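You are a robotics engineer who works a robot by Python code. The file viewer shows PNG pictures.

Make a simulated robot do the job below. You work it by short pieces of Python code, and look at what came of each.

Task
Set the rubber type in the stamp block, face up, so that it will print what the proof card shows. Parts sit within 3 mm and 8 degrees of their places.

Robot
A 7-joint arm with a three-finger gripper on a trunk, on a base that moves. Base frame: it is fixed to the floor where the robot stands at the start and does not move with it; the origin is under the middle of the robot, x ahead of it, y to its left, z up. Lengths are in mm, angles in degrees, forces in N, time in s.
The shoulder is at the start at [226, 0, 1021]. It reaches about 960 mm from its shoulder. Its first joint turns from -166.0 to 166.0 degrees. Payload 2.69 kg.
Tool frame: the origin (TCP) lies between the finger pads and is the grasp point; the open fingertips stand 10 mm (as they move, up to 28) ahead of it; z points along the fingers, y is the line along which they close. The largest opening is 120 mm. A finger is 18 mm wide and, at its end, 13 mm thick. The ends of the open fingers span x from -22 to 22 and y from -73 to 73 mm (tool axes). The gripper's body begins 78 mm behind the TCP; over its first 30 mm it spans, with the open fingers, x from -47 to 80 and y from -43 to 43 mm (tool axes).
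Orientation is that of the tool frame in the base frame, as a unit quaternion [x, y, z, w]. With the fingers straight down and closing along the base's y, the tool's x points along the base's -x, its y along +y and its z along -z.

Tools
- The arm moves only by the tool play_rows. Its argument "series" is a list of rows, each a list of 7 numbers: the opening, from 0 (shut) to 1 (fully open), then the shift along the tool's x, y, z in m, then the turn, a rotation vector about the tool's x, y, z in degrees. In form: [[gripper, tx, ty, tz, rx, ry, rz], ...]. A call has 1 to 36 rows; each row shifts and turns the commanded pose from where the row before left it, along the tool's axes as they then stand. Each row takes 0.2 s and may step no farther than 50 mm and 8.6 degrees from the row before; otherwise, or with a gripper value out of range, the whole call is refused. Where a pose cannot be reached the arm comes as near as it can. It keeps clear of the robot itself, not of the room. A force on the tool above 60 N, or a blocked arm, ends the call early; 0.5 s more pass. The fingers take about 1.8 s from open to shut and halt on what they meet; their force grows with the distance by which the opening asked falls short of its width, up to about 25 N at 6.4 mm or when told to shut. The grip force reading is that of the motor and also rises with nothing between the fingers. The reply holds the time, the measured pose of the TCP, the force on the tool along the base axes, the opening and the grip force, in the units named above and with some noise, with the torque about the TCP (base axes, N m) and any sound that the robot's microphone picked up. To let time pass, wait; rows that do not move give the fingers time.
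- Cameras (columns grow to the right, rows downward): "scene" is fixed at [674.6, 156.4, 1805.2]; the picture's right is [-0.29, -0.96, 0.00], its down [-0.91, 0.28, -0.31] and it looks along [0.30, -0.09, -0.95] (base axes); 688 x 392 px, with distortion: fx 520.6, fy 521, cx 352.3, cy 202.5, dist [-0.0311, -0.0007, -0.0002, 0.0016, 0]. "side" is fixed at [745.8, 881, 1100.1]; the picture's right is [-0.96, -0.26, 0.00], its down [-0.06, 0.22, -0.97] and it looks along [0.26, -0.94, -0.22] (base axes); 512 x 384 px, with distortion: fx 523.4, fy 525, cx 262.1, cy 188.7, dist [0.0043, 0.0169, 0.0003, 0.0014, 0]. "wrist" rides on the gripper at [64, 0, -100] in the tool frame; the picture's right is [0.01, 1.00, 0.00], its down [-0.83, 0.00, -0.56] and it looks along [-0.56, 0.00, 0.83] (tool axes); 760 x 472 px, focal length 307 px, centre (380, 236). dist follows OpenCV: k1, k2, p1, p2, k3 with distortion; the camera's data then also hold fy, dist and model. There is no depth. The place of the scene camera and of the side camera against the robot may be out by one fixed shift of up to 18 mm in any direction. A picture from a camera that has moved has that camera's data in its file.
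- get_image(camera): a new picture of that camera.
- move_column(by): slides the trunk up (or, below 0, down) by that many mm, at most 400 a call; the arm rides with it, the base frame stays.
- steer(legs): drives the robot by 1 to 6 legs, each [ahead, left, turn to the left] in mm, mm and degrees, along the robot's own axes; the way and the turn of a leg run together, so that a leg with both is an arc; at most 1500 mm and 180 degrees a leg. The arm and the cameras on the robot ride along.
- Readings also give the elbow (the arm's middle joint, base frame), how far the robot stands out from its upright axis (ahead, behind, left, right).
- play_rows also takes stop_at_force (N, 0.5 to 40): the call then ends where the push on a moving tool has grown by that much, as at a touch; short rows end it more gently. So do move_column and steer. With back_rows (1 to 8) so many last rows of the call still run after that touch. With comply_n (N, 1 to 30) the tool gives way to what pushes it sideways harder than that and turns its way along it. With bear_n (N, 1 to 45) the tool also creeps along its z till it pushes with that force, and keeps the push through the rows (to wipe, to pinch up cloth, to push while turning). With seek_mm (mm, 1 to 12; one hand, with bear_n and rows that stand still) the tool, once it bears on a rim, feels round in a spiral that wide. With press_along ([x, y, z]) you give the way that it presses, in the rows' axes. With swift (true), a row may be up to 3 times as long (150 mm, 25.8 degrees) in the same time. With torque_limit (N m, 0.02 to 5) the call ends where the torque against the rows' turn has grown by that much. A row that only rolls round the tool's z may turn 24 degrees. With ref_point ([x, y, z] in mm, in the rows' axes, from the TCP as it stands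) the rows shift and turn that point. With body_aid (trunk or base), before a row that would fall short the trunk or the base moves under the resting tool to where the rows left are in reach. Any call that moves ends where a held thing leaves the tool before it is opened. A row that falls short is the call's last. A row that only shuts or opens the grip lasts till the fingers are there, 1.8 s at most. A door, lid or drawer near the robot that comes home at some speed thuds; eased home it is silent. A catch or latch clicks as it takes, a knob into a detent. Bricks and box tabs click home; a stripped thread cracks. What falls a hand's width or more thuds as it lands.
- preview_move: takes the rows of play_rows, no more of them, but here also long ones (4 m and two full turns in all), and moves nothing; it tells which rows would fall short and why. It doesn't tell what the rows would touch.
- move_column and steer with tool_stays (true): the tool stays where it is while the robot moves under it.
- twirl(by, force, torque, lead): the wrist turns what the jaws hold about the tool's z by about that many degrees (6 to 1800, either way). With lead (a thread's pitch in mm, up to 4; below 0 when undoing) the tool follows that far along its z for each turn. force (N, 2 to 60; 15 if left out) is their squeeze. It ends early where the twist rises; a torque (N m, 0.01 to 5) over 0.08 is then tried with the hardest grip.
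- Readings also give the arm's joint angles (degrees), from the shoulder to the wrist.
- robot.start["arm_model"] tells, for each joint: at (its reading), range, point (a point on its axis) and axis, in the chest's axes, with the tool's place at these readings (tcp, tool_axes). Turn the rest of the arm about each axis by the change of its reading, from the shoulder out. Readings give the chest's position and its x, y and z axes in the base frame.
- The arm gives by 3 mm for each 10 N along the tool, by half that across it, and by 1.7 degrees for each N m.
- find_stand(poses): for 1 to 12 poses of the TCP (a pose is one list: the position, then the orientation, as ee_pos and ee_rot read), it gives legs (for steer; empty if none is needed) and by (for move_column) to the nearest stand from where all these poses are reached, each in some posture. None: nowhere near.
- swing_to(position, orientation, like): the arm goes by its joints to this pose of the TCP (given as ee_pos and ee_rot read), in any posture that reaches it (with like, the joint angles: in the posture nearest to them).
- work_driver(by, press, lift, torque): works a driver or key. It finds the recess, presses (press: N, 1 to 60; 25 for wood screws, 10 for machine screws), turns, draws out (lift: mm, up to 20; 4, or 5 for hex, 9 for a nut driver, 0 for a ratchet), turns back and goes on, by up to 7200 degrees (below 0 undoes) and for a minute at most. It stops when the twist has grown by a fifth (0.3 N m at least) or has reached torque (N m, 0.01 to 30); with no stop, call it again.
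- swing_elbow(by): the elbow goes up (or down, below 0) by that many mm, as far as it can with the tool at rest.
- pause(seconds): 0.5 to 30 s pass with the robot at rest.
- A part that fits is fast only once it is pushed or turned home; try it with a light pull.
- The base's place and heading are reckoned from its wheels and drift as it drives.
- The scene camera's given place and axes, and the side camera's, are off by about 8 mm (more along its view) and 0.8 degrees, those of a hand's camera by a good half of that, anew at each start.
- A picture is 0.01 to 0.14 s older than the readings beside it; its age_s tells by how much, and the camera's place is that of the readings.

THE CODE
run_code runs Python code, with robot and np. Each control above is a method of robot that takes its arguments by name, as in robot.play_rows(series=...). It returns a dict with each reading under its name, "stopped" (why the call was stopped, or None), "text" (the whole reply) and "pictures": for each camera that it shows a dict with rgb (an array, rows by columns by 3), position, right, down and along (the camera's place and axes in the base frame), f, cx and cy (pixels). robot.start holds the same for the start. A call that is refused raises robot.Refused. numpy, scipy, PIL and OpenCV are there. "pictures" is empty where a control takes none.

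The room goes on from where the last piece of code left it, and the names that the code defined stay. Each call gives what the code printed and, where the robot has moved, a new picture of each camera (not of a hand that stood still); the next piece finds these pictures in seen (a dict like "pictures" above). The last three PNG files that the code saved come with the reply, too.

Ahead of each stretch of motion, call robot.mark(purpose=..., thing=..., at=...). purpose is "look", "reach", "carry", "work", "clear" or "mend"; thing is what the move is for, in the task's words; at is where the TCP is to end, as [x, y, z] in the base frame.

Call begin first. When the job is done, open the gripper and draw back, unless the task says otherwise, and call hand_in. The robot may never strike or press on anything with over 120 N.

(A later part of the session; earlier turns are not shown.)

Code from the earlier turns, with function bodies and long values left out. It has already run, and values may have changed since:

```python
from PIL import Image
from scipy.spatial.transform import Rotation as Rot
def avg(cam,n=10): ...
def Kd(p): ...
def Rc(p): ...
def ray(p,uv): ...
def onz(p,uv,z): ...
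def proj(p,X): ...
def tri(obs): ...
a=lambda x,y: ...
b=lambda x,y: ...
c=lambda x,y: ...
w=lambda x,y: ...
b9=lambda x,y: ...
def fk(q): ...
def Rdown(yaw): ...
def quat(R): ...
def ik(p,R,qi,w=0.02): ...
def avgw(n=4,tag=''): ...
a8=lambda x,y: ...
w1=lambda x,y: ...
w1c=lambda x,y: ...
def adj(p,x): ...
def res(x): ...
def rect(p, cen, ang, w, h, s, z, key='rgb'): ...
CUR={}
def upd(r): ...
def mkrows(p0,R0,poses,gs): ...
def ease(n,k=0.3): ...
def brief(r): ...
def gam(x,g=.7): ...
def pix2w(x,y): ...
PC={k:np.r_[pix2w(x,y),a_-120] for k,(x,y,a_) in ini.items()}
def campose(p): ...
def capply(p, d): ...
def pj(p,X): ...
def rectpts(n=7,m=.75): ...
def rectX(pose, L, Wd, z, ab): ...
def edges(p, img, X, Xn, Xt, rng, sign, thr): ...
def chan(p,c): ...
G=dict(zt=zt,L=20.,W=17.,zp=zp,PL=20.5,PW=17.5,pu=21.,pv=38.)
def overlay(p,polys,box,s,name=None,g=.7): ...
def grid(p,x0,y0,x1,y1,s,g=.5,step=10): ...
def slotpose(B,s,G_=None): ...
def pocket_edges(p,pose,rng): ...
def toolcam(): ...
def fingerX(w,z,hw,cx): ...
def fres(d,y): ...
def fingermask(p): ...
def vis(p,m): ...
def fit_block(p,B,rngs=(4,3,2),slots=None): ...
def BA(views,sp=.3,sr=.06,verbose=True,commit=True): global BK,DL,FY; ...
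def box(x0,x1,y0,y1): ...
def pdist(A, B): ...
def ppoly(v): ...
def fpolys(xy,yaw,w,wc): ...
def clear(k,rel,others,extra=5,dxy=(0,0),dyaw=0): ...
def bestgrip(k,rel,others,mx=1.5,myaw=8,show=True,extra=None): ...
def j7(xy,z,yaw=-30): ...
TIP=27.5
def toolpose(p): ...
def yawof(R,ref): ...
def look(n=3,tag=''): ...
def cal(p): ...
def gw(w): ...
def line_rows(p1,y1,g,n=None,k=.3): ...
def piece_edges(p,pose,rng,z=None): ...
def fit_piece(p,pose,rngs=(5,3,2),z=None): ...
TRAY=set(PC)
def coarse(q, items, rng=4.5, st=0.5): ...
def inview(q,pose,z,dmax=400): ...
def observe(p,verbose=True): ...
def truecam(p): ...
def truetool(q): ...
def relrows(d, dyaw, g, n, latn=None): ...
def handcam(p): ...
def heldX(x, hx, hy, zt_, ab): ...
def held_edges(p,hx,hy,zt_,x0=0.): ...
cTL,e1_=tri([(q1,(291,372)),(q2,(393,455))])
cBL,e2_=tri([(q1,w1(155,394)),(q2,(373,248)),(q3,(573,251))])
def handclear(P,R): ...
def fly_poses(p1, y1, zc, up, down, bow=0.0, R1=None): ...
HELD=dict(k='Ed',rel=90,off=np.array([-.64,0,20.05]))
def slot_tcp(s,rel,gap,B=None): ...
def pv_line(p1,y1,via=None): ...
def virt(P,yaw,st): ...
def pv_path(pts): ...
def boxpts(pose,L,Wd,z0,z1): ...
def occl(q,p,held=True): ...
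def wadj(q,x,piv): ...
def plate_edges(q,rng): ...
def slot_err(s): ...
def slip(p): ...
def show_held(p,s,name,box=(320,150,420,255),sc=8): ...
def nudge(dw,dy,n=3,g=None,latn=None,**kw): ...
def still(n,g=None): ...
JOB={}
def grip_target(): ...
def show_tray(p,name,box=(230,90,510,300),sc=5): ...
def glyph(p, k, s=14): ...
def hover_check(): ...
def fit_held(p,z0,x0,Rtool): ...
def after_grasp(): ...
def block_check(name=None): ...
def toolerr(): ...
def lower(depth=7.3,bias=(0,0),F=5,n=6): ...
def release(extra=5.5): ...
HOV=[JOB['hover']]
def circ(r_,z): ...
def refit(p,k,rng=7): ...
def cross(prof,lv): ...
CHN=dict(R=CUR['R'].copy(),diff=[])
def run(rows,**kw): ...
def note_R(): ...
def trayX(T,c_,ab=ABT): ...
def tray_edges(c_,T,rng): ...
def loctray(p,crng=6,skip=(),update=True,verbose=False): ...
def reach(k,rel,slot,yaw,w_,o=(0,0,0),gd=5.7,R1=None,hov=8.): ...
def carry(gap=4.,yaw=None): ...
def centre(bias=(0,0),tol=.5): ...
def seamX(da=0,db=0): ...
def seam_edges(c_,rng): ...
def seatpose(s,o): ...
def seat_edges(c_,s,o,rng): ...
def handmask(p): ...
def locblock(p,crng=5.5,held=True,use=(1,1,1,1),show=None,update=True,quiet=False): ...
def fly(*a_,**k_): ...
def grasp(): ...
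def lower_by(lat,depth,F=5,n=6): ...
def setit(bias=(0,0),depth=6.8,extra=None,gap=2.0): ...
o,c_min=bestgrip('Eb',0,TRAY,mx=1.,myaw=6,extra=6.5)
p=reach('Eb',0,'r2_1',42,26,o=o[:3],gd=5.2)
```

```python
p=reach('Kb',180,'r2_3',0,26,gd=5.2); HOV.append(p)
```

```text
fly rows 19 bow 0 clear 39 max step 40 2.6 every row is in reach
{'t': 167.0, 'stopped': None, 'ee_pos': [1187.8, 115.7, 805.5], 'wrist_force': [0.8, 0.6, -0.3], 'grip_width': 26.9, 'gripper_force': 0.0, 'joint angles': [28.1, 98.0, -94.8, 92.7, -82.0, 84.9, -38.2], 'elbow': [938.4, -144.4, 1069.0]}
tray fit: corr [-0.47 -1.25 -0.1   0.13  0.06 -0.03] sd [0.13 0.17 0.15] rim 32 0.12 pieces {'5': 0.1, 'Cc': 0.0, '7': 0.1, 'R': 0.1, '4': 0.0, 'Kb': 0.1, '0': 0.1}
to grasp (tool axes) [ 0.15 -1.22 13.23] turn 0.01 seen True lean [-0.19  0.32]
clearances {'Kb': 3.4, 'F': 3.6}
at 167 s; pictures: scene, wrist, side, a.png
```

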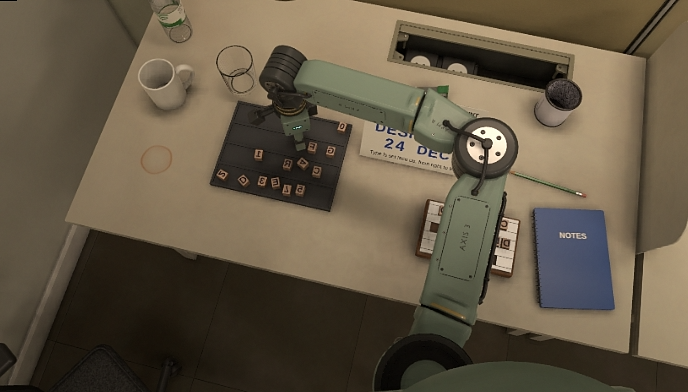

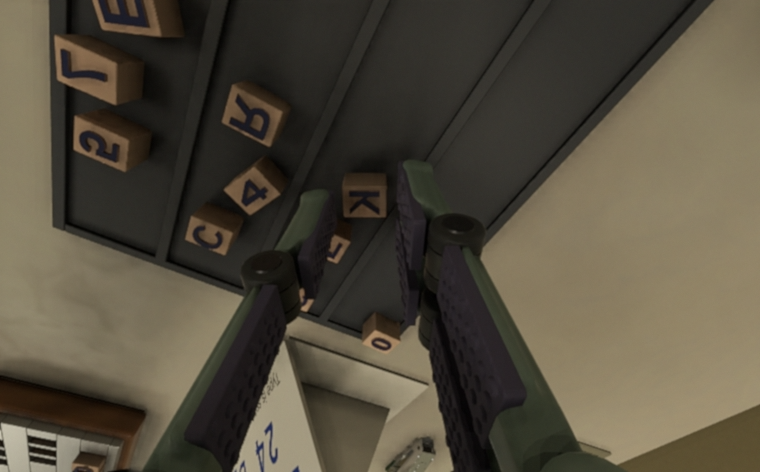

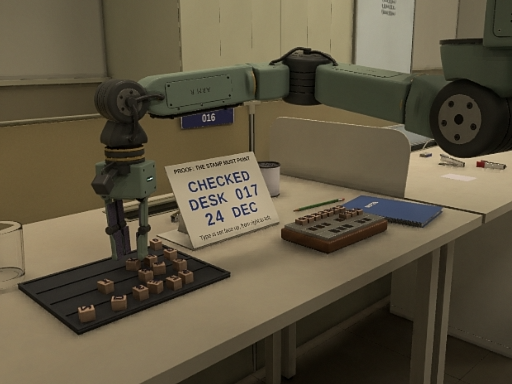

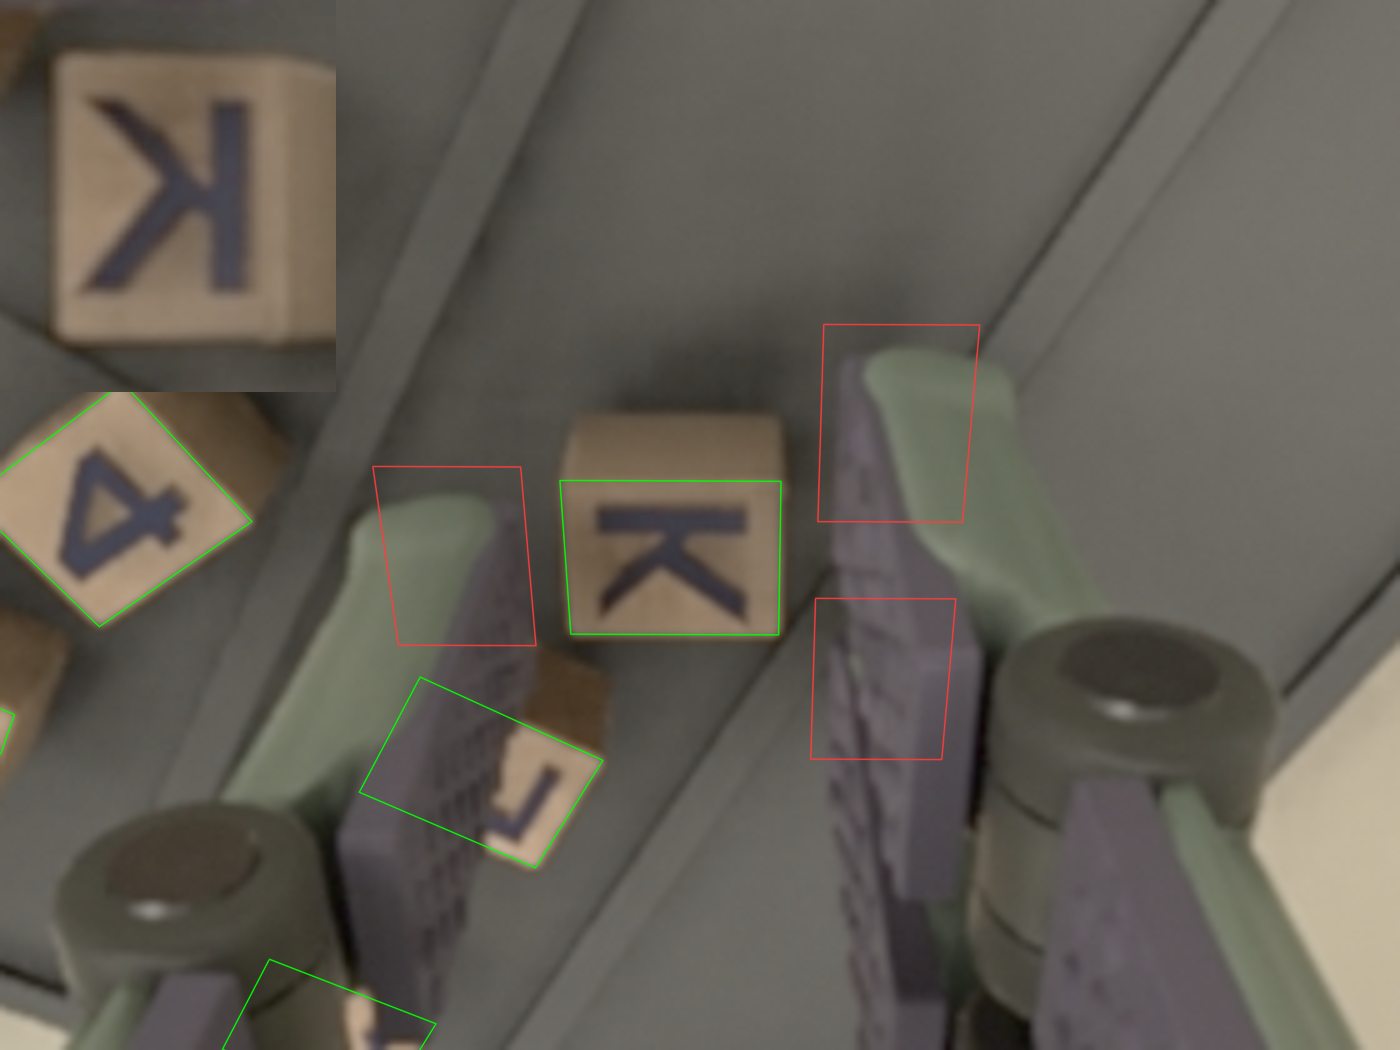

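```python
def fly(p1,y1,zc,up,down,g=None,R1=None,go=True,need=20,settle=3,least=12):
    CUR['R']=Rot.from_rotvec(np.radians(np.mean(CHN['diff'][-60:],0))).as_matrix()@CHN['R']; CUR['yaw']=yawof(CUR['R'],CUR['yaw_cmd'])
    best=None
    for bow in(0,15,30,45,60,80,100,130):
        ps=fly_poses(p1,y1,zc,up,down,bow,R1); cl=np.array([handclear(*x) for x in ps]); mid=cl[2:-3].min(); lim=min(need,cl[0]-.5,cl[-1]-.5)
        if best is None or mid>best[0]+.5: best=(mid,ps,bow,cl)
        if mid>=lim: best=(mid,ps,bow,cl); break
    mid,ps,bow,cl=best; gs=[CUR['g']]*3+[CUR['g'] if g is None else g]*(len(ps)-3)
    rows=mkrows(CUR['p'],CUR['R'],ps,gs); A=np.array(rows); rows=rows+still(max(0,min(settle,36-len(rows))),rows[-1][0])
    pv=robot.preview_move(series=rows)['text']
    print('fly rows',len(rows),'bow',bow,'clear %.0f'%cl.min(),'max step %.0f %.1f'%(np.linalg.norm(A[:,1:4],axis=1).max()*1000,np.linalg.norm(A[:,4:],axis=1).max()),pv)
    if not go: return rows,cl
    assert pv.startswith('every row') and cl.min()>=least,'path'
    CUR['yaw_cmd']=y1; r=run(rows); print(brief(r)); assert not r['stopped'], r['stopped']
    return r
grasp(); carry(gap=10,yaw=-210); setit((0,.2),extra=3.8)
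for yw in(-205.5,-201,-197): fly(np.r_[PC['7'][:2],G['zt']+8+TIP],yw,845,14,10,go=False)
```

```text
{'t': 169.0, 'stopped': None, 'ee_pos': [1186.1, 116.1, 793.0], 'wrist_force': [-0.6, -0.5, 0.9], 'grip_width': 19.9, 'gripper_force': 5.1, 'joint angles': [28.2, 97.1, -95.8, 93.3, -83.0, 83.9, -37.7], 'elbow': [938.5, -144.5, 1061.6]}
tray fit: corr [ 0.62 -2.93 -0.07  0.13  0.08 -0.01] sd [0.15 0.2  0.14] rim 32 0.09 pieces {'5': 0.0, 'Cc': 0.0, '7': 0.0, 'R': 0.1, '4': 0.0}
held x,turn [-0.19 -0.37] expected x -0.52 z 22.65 tilt -0.31 edge resid [(-0.19, 9), (-0.26, 9), (-0.25, 9)]
piece was at [-0.52  1.22 22.65]
descent error (base) [-0.89  0.44  0.36]
fly rows 36 bow 0 clear 44 max step 21 8.1 every row is in reach
{'t': 176.3, 'stopped': None, 'ee_pos': [871.7, -173.9, 829.1], 'wrist_force': [-0.6, 0.3, 0.1], 'grip_width': 19.9, 'gripper_force': 4.8, 'joint angles': [103.2, 106.8, -88.5, 137.1, -77.3, 78.8, 141.0], 'elbow': [528.3, -271.1, 1127.3]}
block fit: corr [-1.13  0.63  0.02] sd [0.11 0.1  0.08] pockets/plate/seams/set [(114, 0.23), (23, 0.14), (19, 0.35), (80, 0.16)]
to pocket (tool x,y,down) [ 0.94 -0.6   9.53] turn 0.03 lean [-0.09 -0.13]
glyph shift px [-0.1   0.03] match 0.95
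block fit: corr [-1.57  0.89 -0.05] sd [0.1  0.09 0.08] pockets/plate/seams/set [(111, 0.29), (23, 0.12), (20, 0.34), (70, 0.17)]
to pocket (tool x,y,down) [1.13 0.97 1.85] turn 0.02 lean [-0.15 -0.13]
glyph shift px [-0.1  0. ] match 0.96
asked [ 0.94 -0.4   7.53] then [0.7  0.73]
{'t': 179.2, 'stopped': "stopped in row 6: the force on the tool changed by as much as was asked; the commanded pose now lies on the row's line, as far along as the tool got", 'ee_pos': [870.6, -175.0, 816.2], 'wrist_force': [0.5, 1.4, -0.3], 'grip_width': 19.9, 'gripper_force': 7.3, 'joint angles': [102.9, 106.1, -90.7, 137.3, -79.4, 77.7, 141.2], 'elbow': [531.5, -267.4, 1120.9]}
block fit: corr [-0.67  1.36  0.35] sd [0.09 0.08 0.07] pockets/plate/seams/set [(114, 0.36), (22, 0.16), (20, 0.35), (94, 0.16)]
to pocket (tool x,y,down) [-0.27 -0.34 -3.26] turn -0.02 lean [-0.11 -0.08]
glyph shift px [-0.15  1.22] match 0.96
Traceback (most recent call last):
  File "code60", line 16, in <module>
    grasp(); carry(gap=10,yaw=-210); setit((0,.2),extra=3.8)
                                     ~~~~~^^^^^^^^^^^^^^^^^^
  File "code54", line 10, in setit
    dep=lower_by(lat,depth); assert dep>3.5,'shallow %.1f'%dep
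                                    ^^^^^^^
AssertionError: shallow 3.3
at 179 s; pictures: scene, wrist, side, a.png, b.png
```

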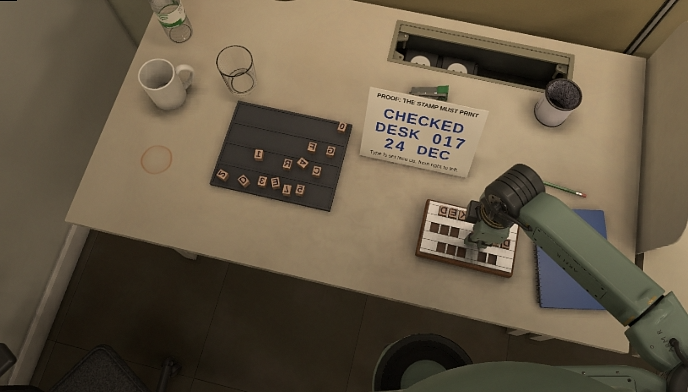

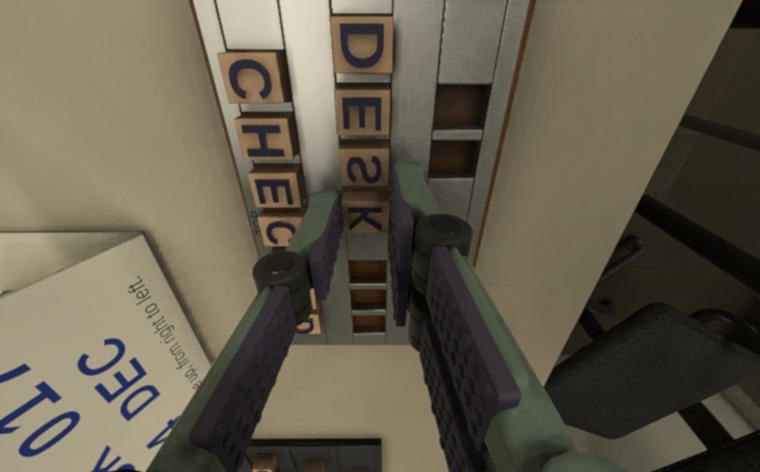

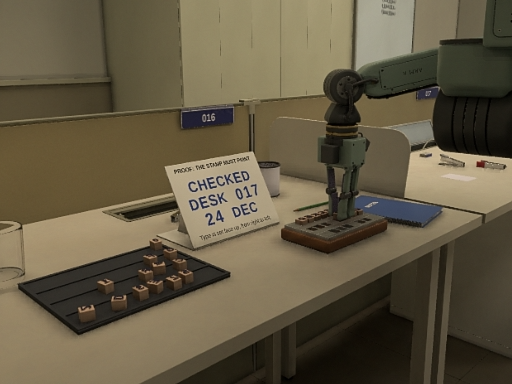

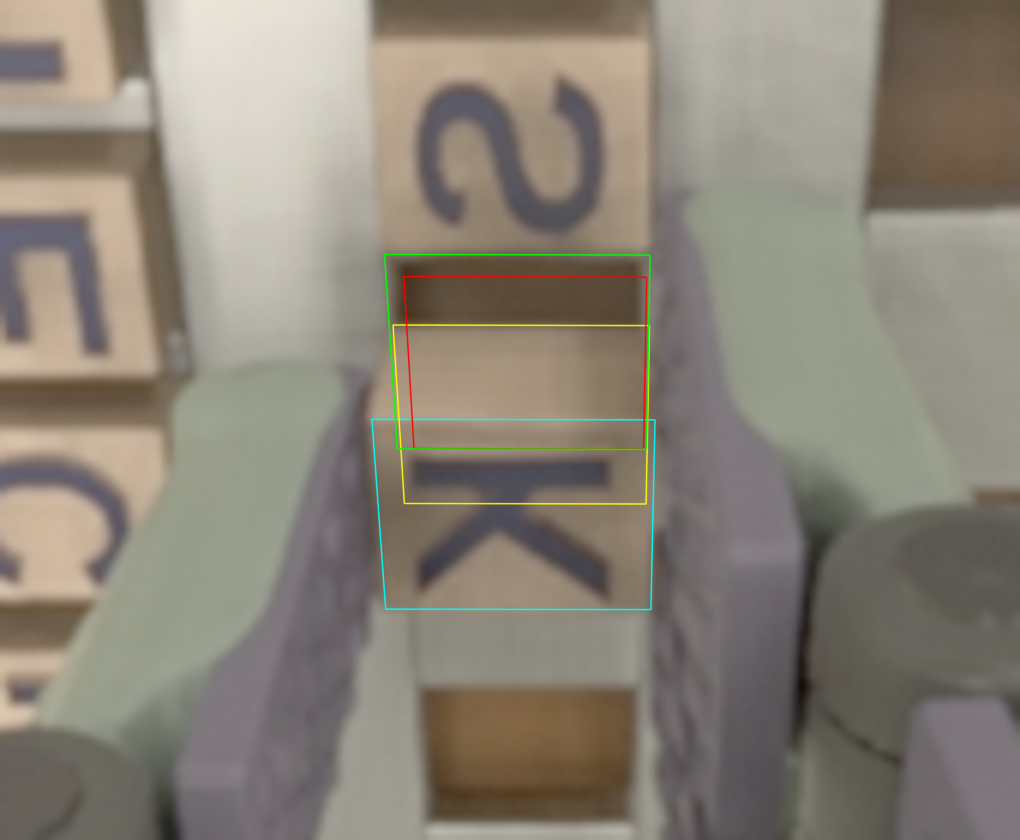

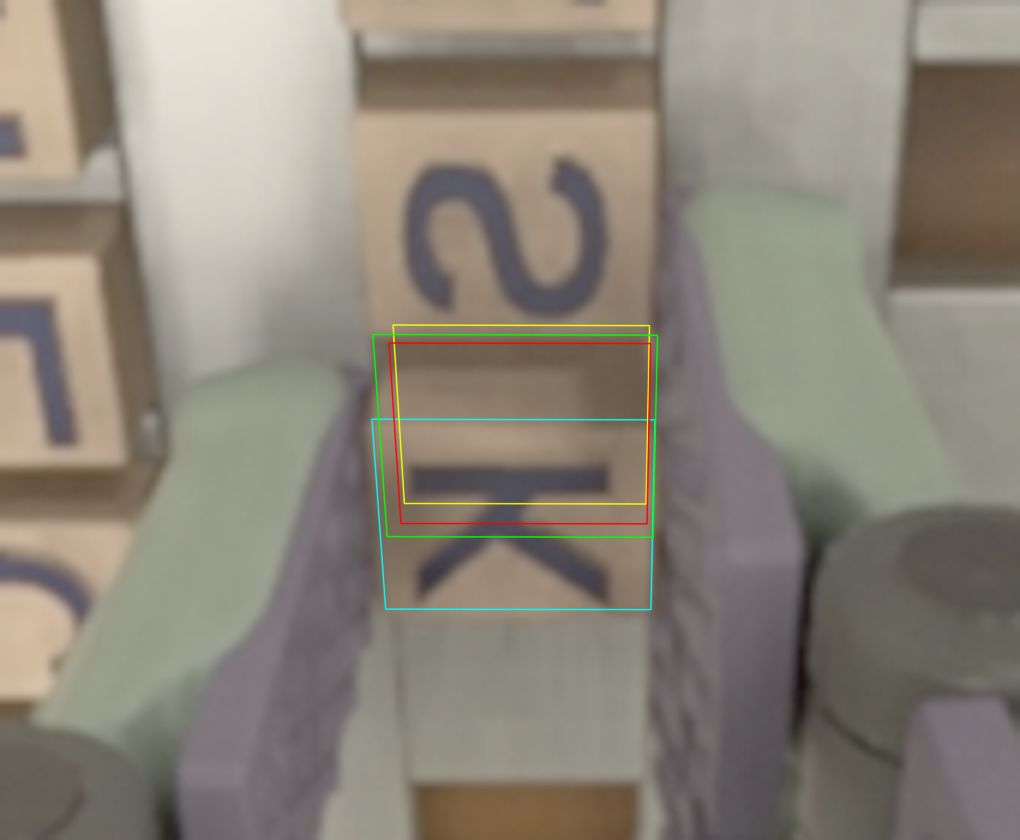

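```python
robot.mark(purpose="carry",thing="rubber type K",at=[float(v) for v in CUR['p']-[0,0,4.3]])
dep=lower_by([-.1,0],7.5,F=6,n=4); print(dep)
```

```text
{'t': 180.3, 'stopped': None, 'ee_pos': [871.1, -174.7, 811.6], 'wrist_force': [0.9, 2.1, 1.0], 'grip_width': 19.9, 'gripper_force': 7.1, 'joint angles': [102.7, 105.8, -91.4, 137.3, -79.9, 77.4, 141.4], 'elbow': [532.5, -272.7, 1117.8]}
block fit: corr [-1.    2.3  -0.41] sd [0.08 0.08 0.07] pockets/plate/seams/set [(116, 0.32), (21, 0.15), (19, 0.37), (88, 0.22)]
to pocket (tool x,y,down) [ 0.49 -0.39 -7.22] turn -0.04 lean [-0.05 -0.01]
glyph shift px [-0.04  1.92] match 0.95
7.219499387713654
at 180 s; pictures: scene, wrist, side, b.png
```

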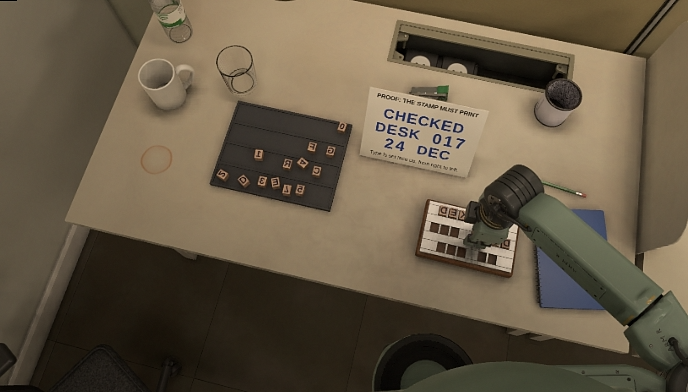

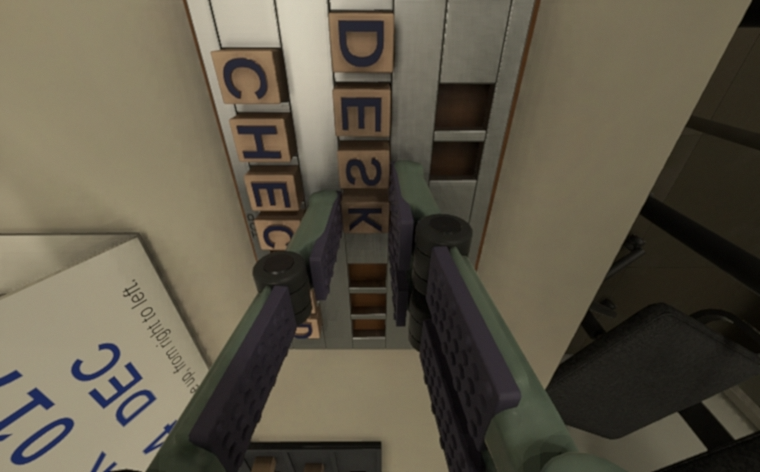

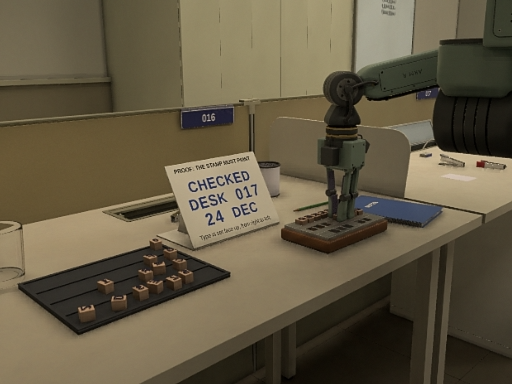

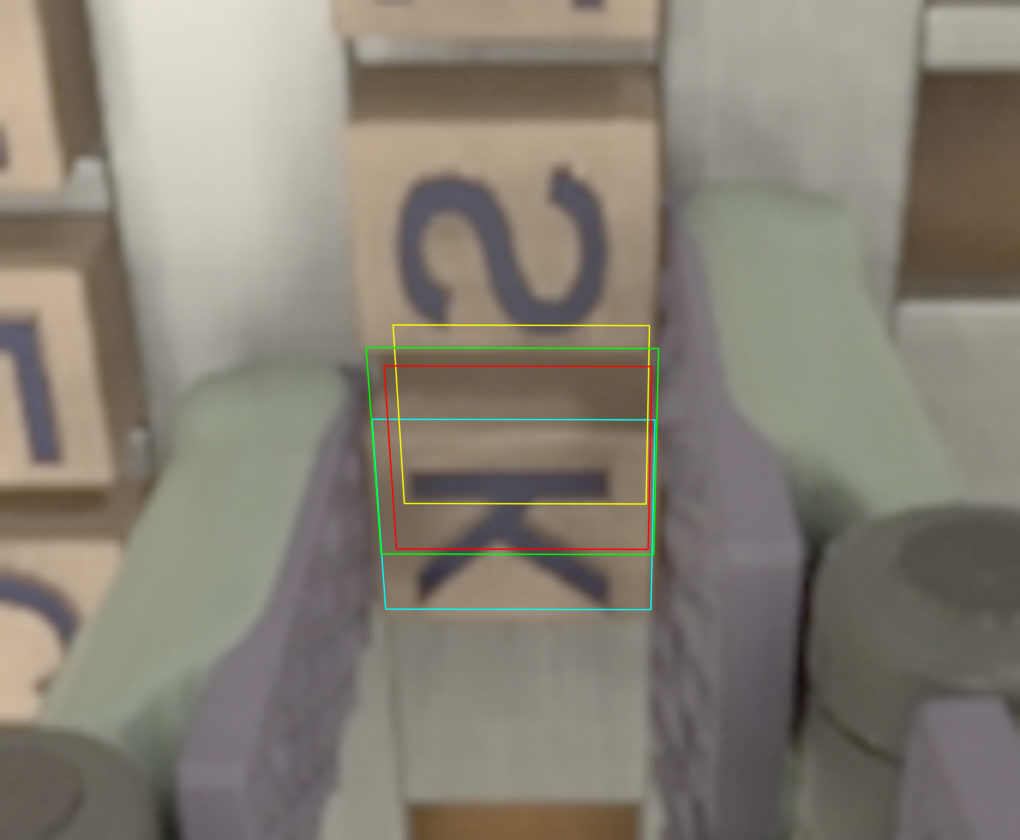

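```python
release(3.8)
p=look(4); locblock(p,show=((200,0,540,360),3,'a.png')); print(p['seat'])
for yw in(-205.5,-201,-197): fly(np.r_[PC['7'][:2],G['zt']+8+TIP],yw,845,14,10,go=False)
print(PC['7'],bestgrip('7',0,TRAY,mx=1.,myaw=6,extra=6.5))
```

```text
released 24.7 [0.2, 0.4, 0.7] None
block fit: corr [-0.84  1.11  0.9 ] sd [0.08 0.08 0.07] pockets/plate/seams/set [(131, 0.36), (20, 0.14), (20, 0.38), (91, 0.18)]
to pocket (tool x,y,down) [-0.78 -0.16 -8.31] turn 0.00 lean [0.04 0.08]
glyph shift px [0.66 2.21] match 0.96
block fit: corr [-0.83  1.11  0.89] sd [0.08 0.07 0.07] pockets/plate/seams/set [(131, 0.36), (20, 0.14), (21, 0.37), (109, 0.16)]
{'r1_2': array([0.01, 0.31, 0.48]), 'r1_0': array([ 0.37, -0.3 ,  0.4 ]), 'r1_6': array([ 0.05, -0.  , -0.11]), 'r1_1': array([ 0.17, -0.19,  0.05]), 'r1_3': array([0.37, 0.04, 0.23]), 'r2_0': array([-0.45,  0.15,  0.24]), 'r2_2': array([ 0.07,  0.38, -0.13]), 'r2_1': array([ 0.17,  0.29, -0.14]), 'r2_3': array([-0.26, -0.37,  0.09])}
fly rows 20 bow 0 clear 113 max step 40 0.4 would fall short: row 11, 12, 14 (row 11: joint 2, 7 at its end (1 is at the shoulder); short by 21.0 mm and 0.0 degrees; another posture of the arm reaches the last pose; with body_aid the robot looks for a place from which the rows are in reach)
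fly rows 20 bow 0 clear 113 max step 40 0.9 every row is in reach
fly rows 20 bow 0 clear 113 max step 40 1.3 every row is in reach
7 0 [0. 0. 0. 4.] {'own': 3.2}
[1085.57  174.59 -205.83] (array([0., 0., 0., 4.]), np.float64(3.2499999999999125))
at 181 s; pictures: scene, wrist, side, c.png, a.png
```

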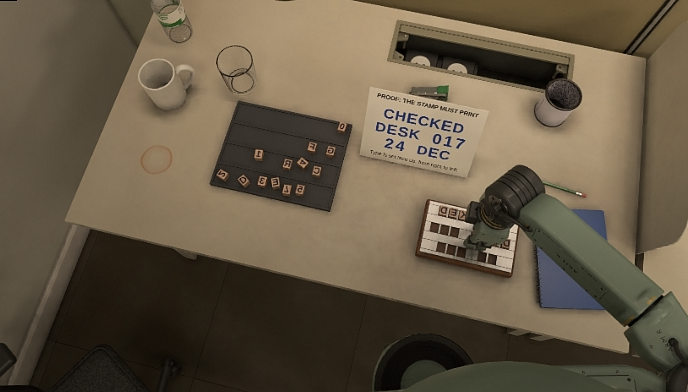

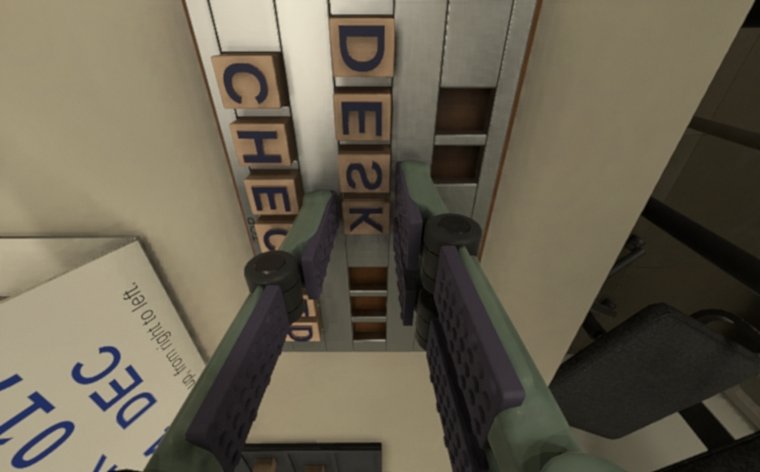

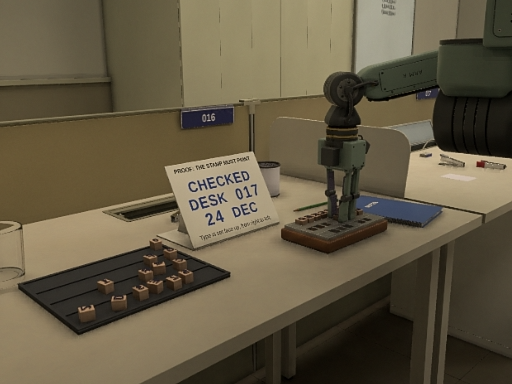

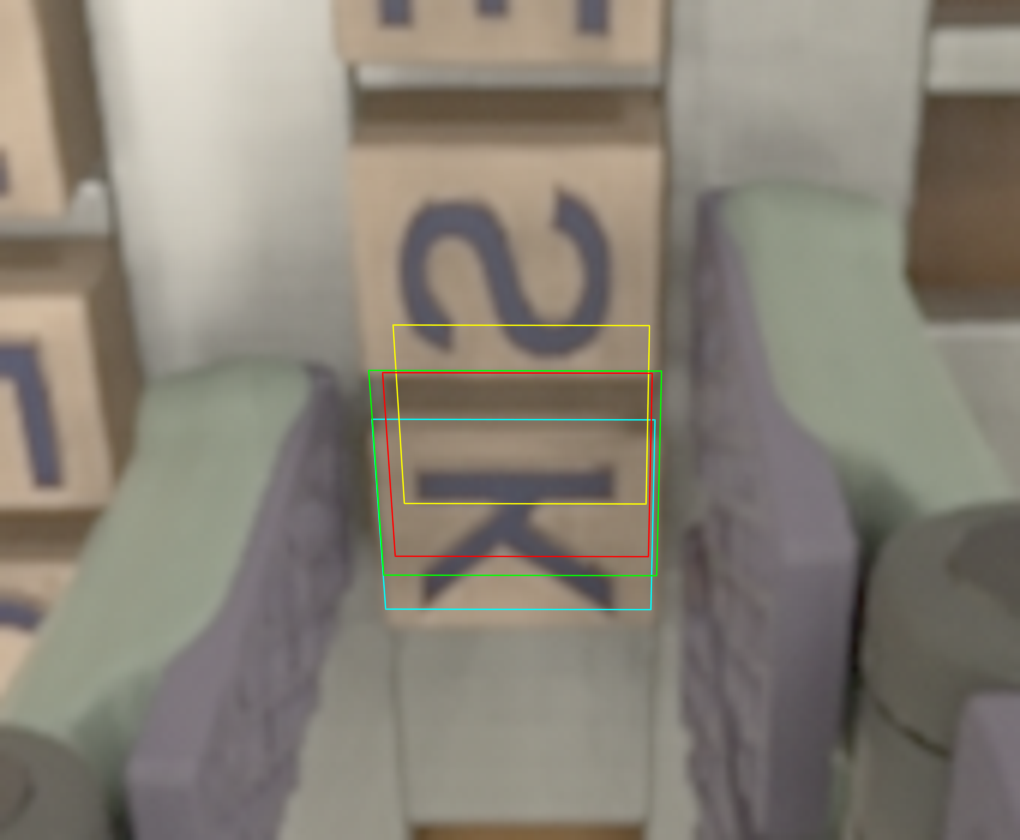

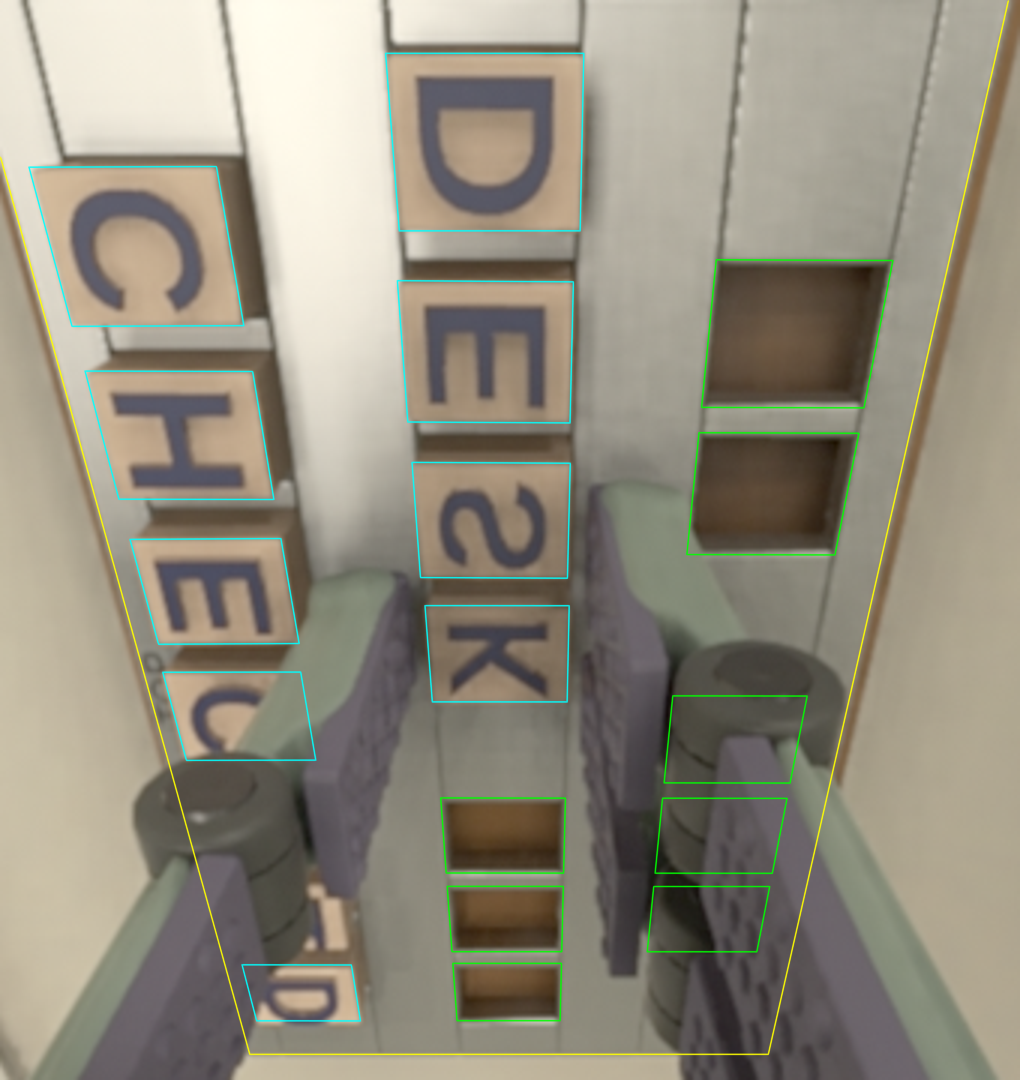

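```python
for dx in(-1,0,1):
    yw=PC['7'][2]+7; xy=PC['7'][:2]+Rdown(yw)[:2,:2]@[dx,0]
    print(dx,{o:round(float(d),1) for o in TRAY for d in [min(pdist(f,ppoly(PC[o])) for f in fpolys(xy,yw,26.7,26.7))] if d<7})
p=reach('7',0,'r2_7',-199,26,o=(0,0,7),gd=5.5); HOV.append(p); print(CUR['r']['text'])
```

```text
-1 {'5': 5.4, '7': 2.4}
0 {'5': 5.3, '7': 2.4}
1 {'5': 5.1, '7': 2.4}
fly rows 20 bow 0 clear 113 max step 40 1.1 every row is in reach
{'t': 185.0, 'stopped': None, 'ee_pos': [1087.7, 168.7, 805.4], 'wrist_force': [-0.5, 0.1, 0.1], 'grip_width': 26.2, 'gripper_force': 0.1, 'joint angles': [25.5, 121.2, -110.1, 112.9, -65.8, 61.8, 172.9], 'elbow': [912.4, -105.8, 1198.7]}
tray fit: corr [-1.18  0.07  0.47 -0.12  0.    0.04] sd [0.09 0.12 0.15] rim 31 0.11 pieces {'5': 0.1, 'Dc': 0.0, 'Cc': 0.1, '7': 0.1, 'R': 0.1, '4': 0.1, '3': 0.0, '2': 0.1, 'F': 0.0}
to grasp (tool axes) [ 0.05  0.49 12.97] turn 0.27 seen True lean [ 0.09 -0.18]
clearances {'7': 2.2}
t: 185.0
ee_pos: [1087.7, 168.7, 805.4]
ee_rot: [-0.578, 0.816, -0.001, 0.001]
wrist_force: [-0.5, 0.1, 0.1]
mean force: [0.36, 0.37, -0.19]
ft_torque: [-0.02, 0.0, -0.03]
grip_width: 26.2
gripper_force: 0.1
joint angles: [25.5, 121.2, -110.1, 112.9, -65.8, 61.8, 172.9]
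elbow: [912.4, -105.8, 1198.7]
joints allow a turn about the tool's z of: [0.0, -350.0]
trunk travel left (down, up): [-599.0, 14.0]
robot x, y, heading: [421.6, 103.6, -12.1]
stands out: [681.0, 306.0, 306.0, 306.0]
chest position: [545.5, 79.6, 1022.0]
chest axes: [[0.9779, -0.2092, 0.0], [0.2092, 0.9779, 0.0], [0.0, 0.0, 1.0]]
at 185 s; pictures: scene, wrist, side, a.png
```

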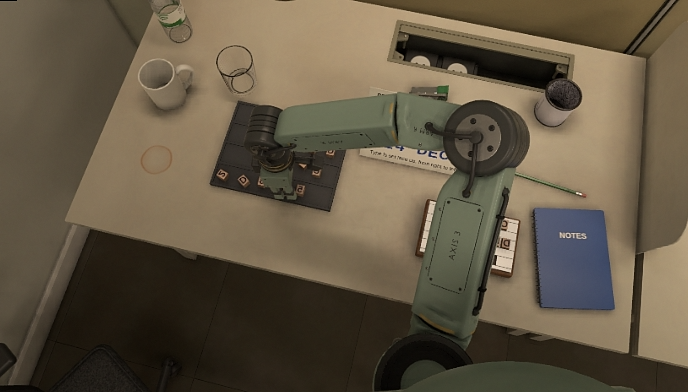

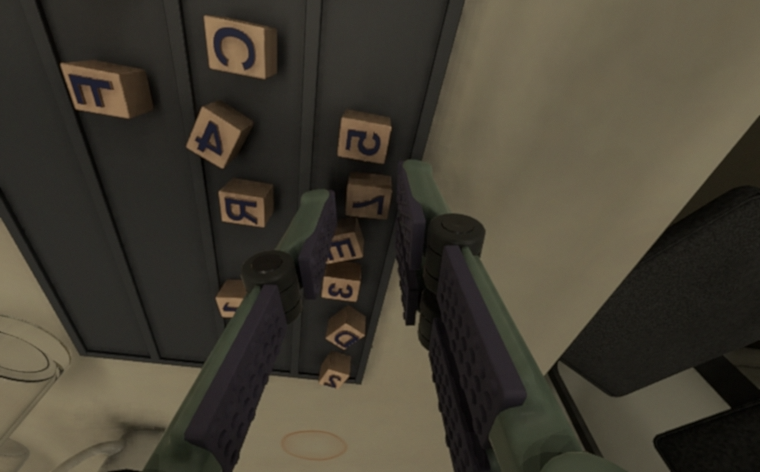

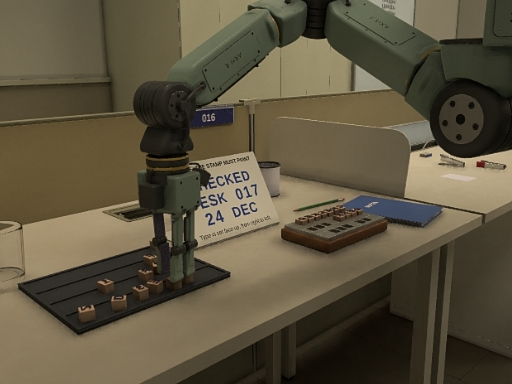

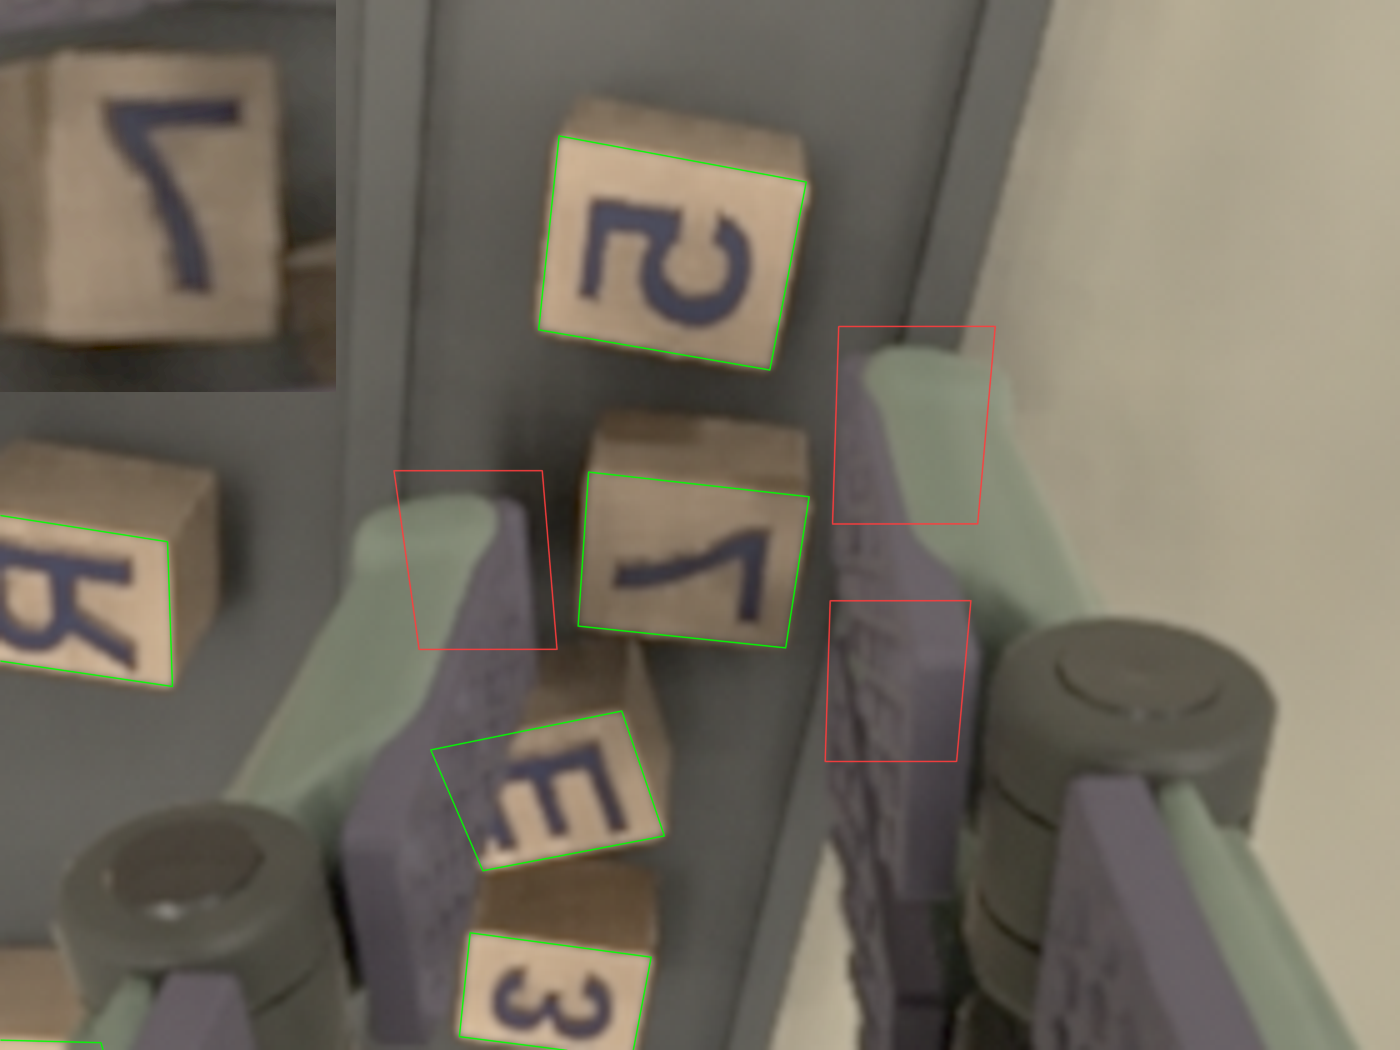

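```python
JOB['o'][2]=8.
t_,yw=grip_target(); pv=robot.preview_move(series=relrows(CUR['R'].T@(t_-CUR['p']),yw-CUR['yaw'],CUR['g'],5,2))['text']; print(pv); assert pv.startswith('every')
grasp()
p=HELD['ref']; Image.fromarray(grid(p,310,150,430,270,7)).save('a.png')
```

```text
every row is in reach
{'t': 187.4, 'stopped': None, 'ee_pos': [1086.1, 170.3, 792.9], 'wrist_force': [-1.0, 0.6, 0.1], 'grip_width': 20.4, 'gripper_force': 6.0, 'joint angles': [25.3, 119.2, -110.6, 113.1, -68.3, 61.8, 172.7], 'elbow': [915.8, -110.3, 1185.2]}
tray fit: corr [-1.28 -0.36  0.31 -0.11 -0.03  0.04] sd [0.09 0.11 0.14] rim 27 0.06 pieces {'5': 0.1, 'Dc': 0.0, 'Cc': 0.0, 'R': 0.0, '4': 0.0, '3': 0.0, '2': 0.0, 'F': 0.1}
held x,turn [0.43 0.56] expected x -0.19 z 21.73 tilt -0.20 edge resid [(-0.18, 9), (-0.24, 9), (-0.3, 9)]
piece was at [-0.19 -0.01 21.73]
descent error (base) [ 0.14 -0.03 -0.27]
at 187 s; pictures: scene, wrist, side, a.png
```

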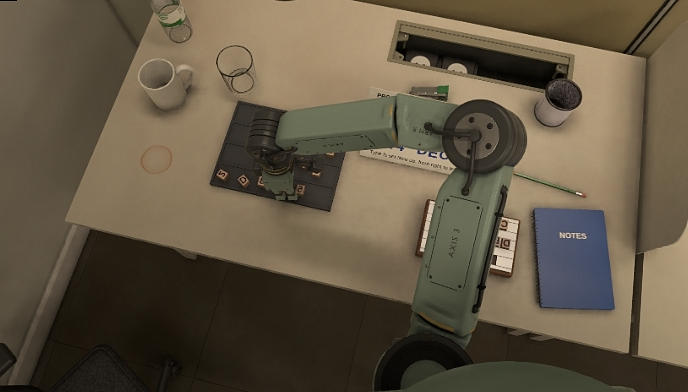

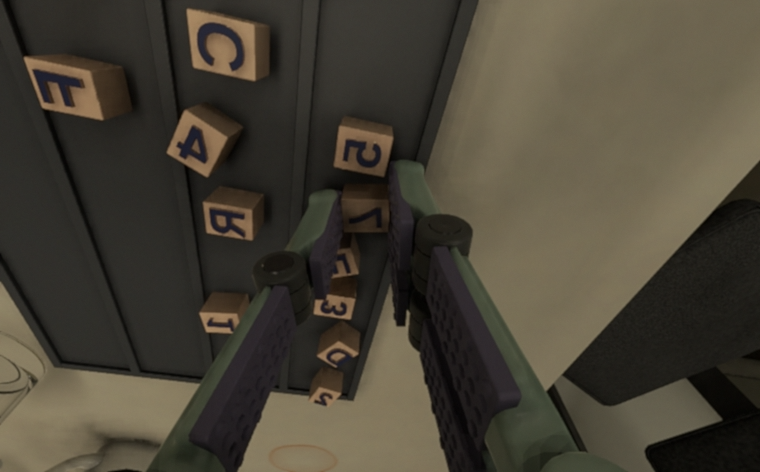

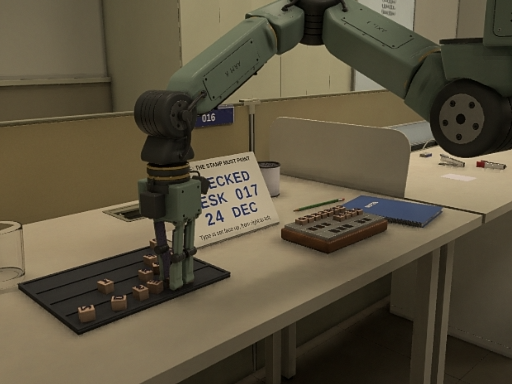

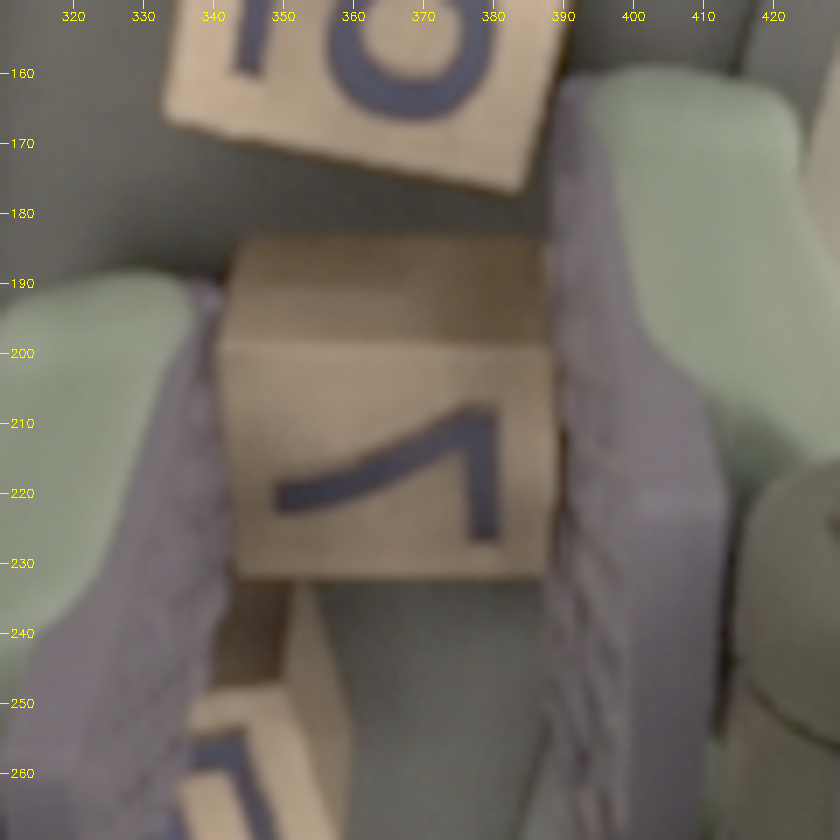

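```python
carry(gap=8,yaw=-30); setit((0,-.1),extra=3.8)
ims=[]
for v in HOV:
    c_=v['true']; u=pj(c_,[cBL,cBL+.6*(cTL-cBL)])
    if ((np.array([cBL,cTL])-c_['position'])@c_['along']).min()>20 and 60<u[0,0]<700 and 30<u[0,1]<400:
        x0=int(np.clip(u[0,0]-100,0,560)); y0=int(np.clip(u[0,1]-30,0,272)); ims.append(overlay(c_,[(np.array([cBL,cTL]),(255,0,0))],(x0,y0,x0+200,y0+200),2,None,.7))
print(len(ims)); ims=(ims+[np.zeros_like(ims[0])]*8)[:8]; Image.fromarray(np.vstack([np.hstack(ims[:4]),np.hstack(ims[4:])])).save('a.png')
```

```text
fly rows 30 bow 0 clear 112 max step 22 8.2 every row is in reach
{'t': 193.5, 'stopped': None, 'ee_pos': [913.9, -102.0, 827.8], 'wrist_force': [0.2, 0.4, -0.6], 'grip_width': 19.9, 'gripper_force': 5.7, 'joint angles': [88.3, 92.3, -83.0, 138.8, -83.0, 92.9, -20.8], 'elbow': [613.0, -302.2, 1038.5]}
block fit: corr [-1.17 -0.62 -0.76] sd [0.12 0.1  0.15] pockets/plate/seams/set [(69, 0.26), (47, 0.18), (31, 0.25), (31, 0.21)]
to pocket (tool x,y,down) [ 1.11 -0.74  9.05] turn 0.11 lean [-0.02  0.36]
glyph shift px [ 0.3  -0.34] match 0.97
block fit: corr [-1.91 -1.6   0.84] sd [0.11 0.1  0.15] pockets/plate/seams/set [(63, 0.2), (41, 0.27), (29, 0.28), (30, 0.19)]
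to pocket (tool x,y,down) [-0.53  0.04  1.81] turn 0.08 lean [-0.01  0.37]
glyph shift px [ 0.27 -0.34] match 0.97
asked [ 1.11 -0.84  7.05] then [-0.33 -0.04]
{'t': 196.2, 'stopped': None, 'ee_pos': [915.1, -101.8, 812.2], 'wrist_force': [0.4, -0.2, -0.3], 'grip_width': 19.9, 'gripper_force': 5.4, 'joint angles': [88.2, 91.4, -85.5, 139.2, -85.4, 91.9, -20.5], 'elbow': [613.6, -305.2, 1034.0]}
block fit: corr [-1.99 -1.37 -1.02] sd [0.1  0.09 0.14] pockets/plate/seams/set [(61, 0.24), (41, 0.28), (29, 0.28), (44, 0.12)]
to pocket (tool x,y,down) [-0.19 -0.07 -5.88] turn 0.12 lean [-0.02  0.43]
glyph shift px [ 0.34 -0.29] match 0.96
released 23.8 [-0.7, 0.4, 0.9] None
block fit: corr [-1.91 -1.38 -0.96] sd [0.1  0.09 0.15] pockets/plate/seams/set [(69, 0.27), (42, 0.34), (34, 0.29), (43, 0.13)]
to pocket (tool x,y,down) [-0.24 -0.11 -5.82] turn 0.11 lean [-0.07  0.49]
glyph shift px [ 0.82 -2.13] match 0.96
7
at 197 s; pictures: scene, wrist, side, b.png, c.png, a.png
```

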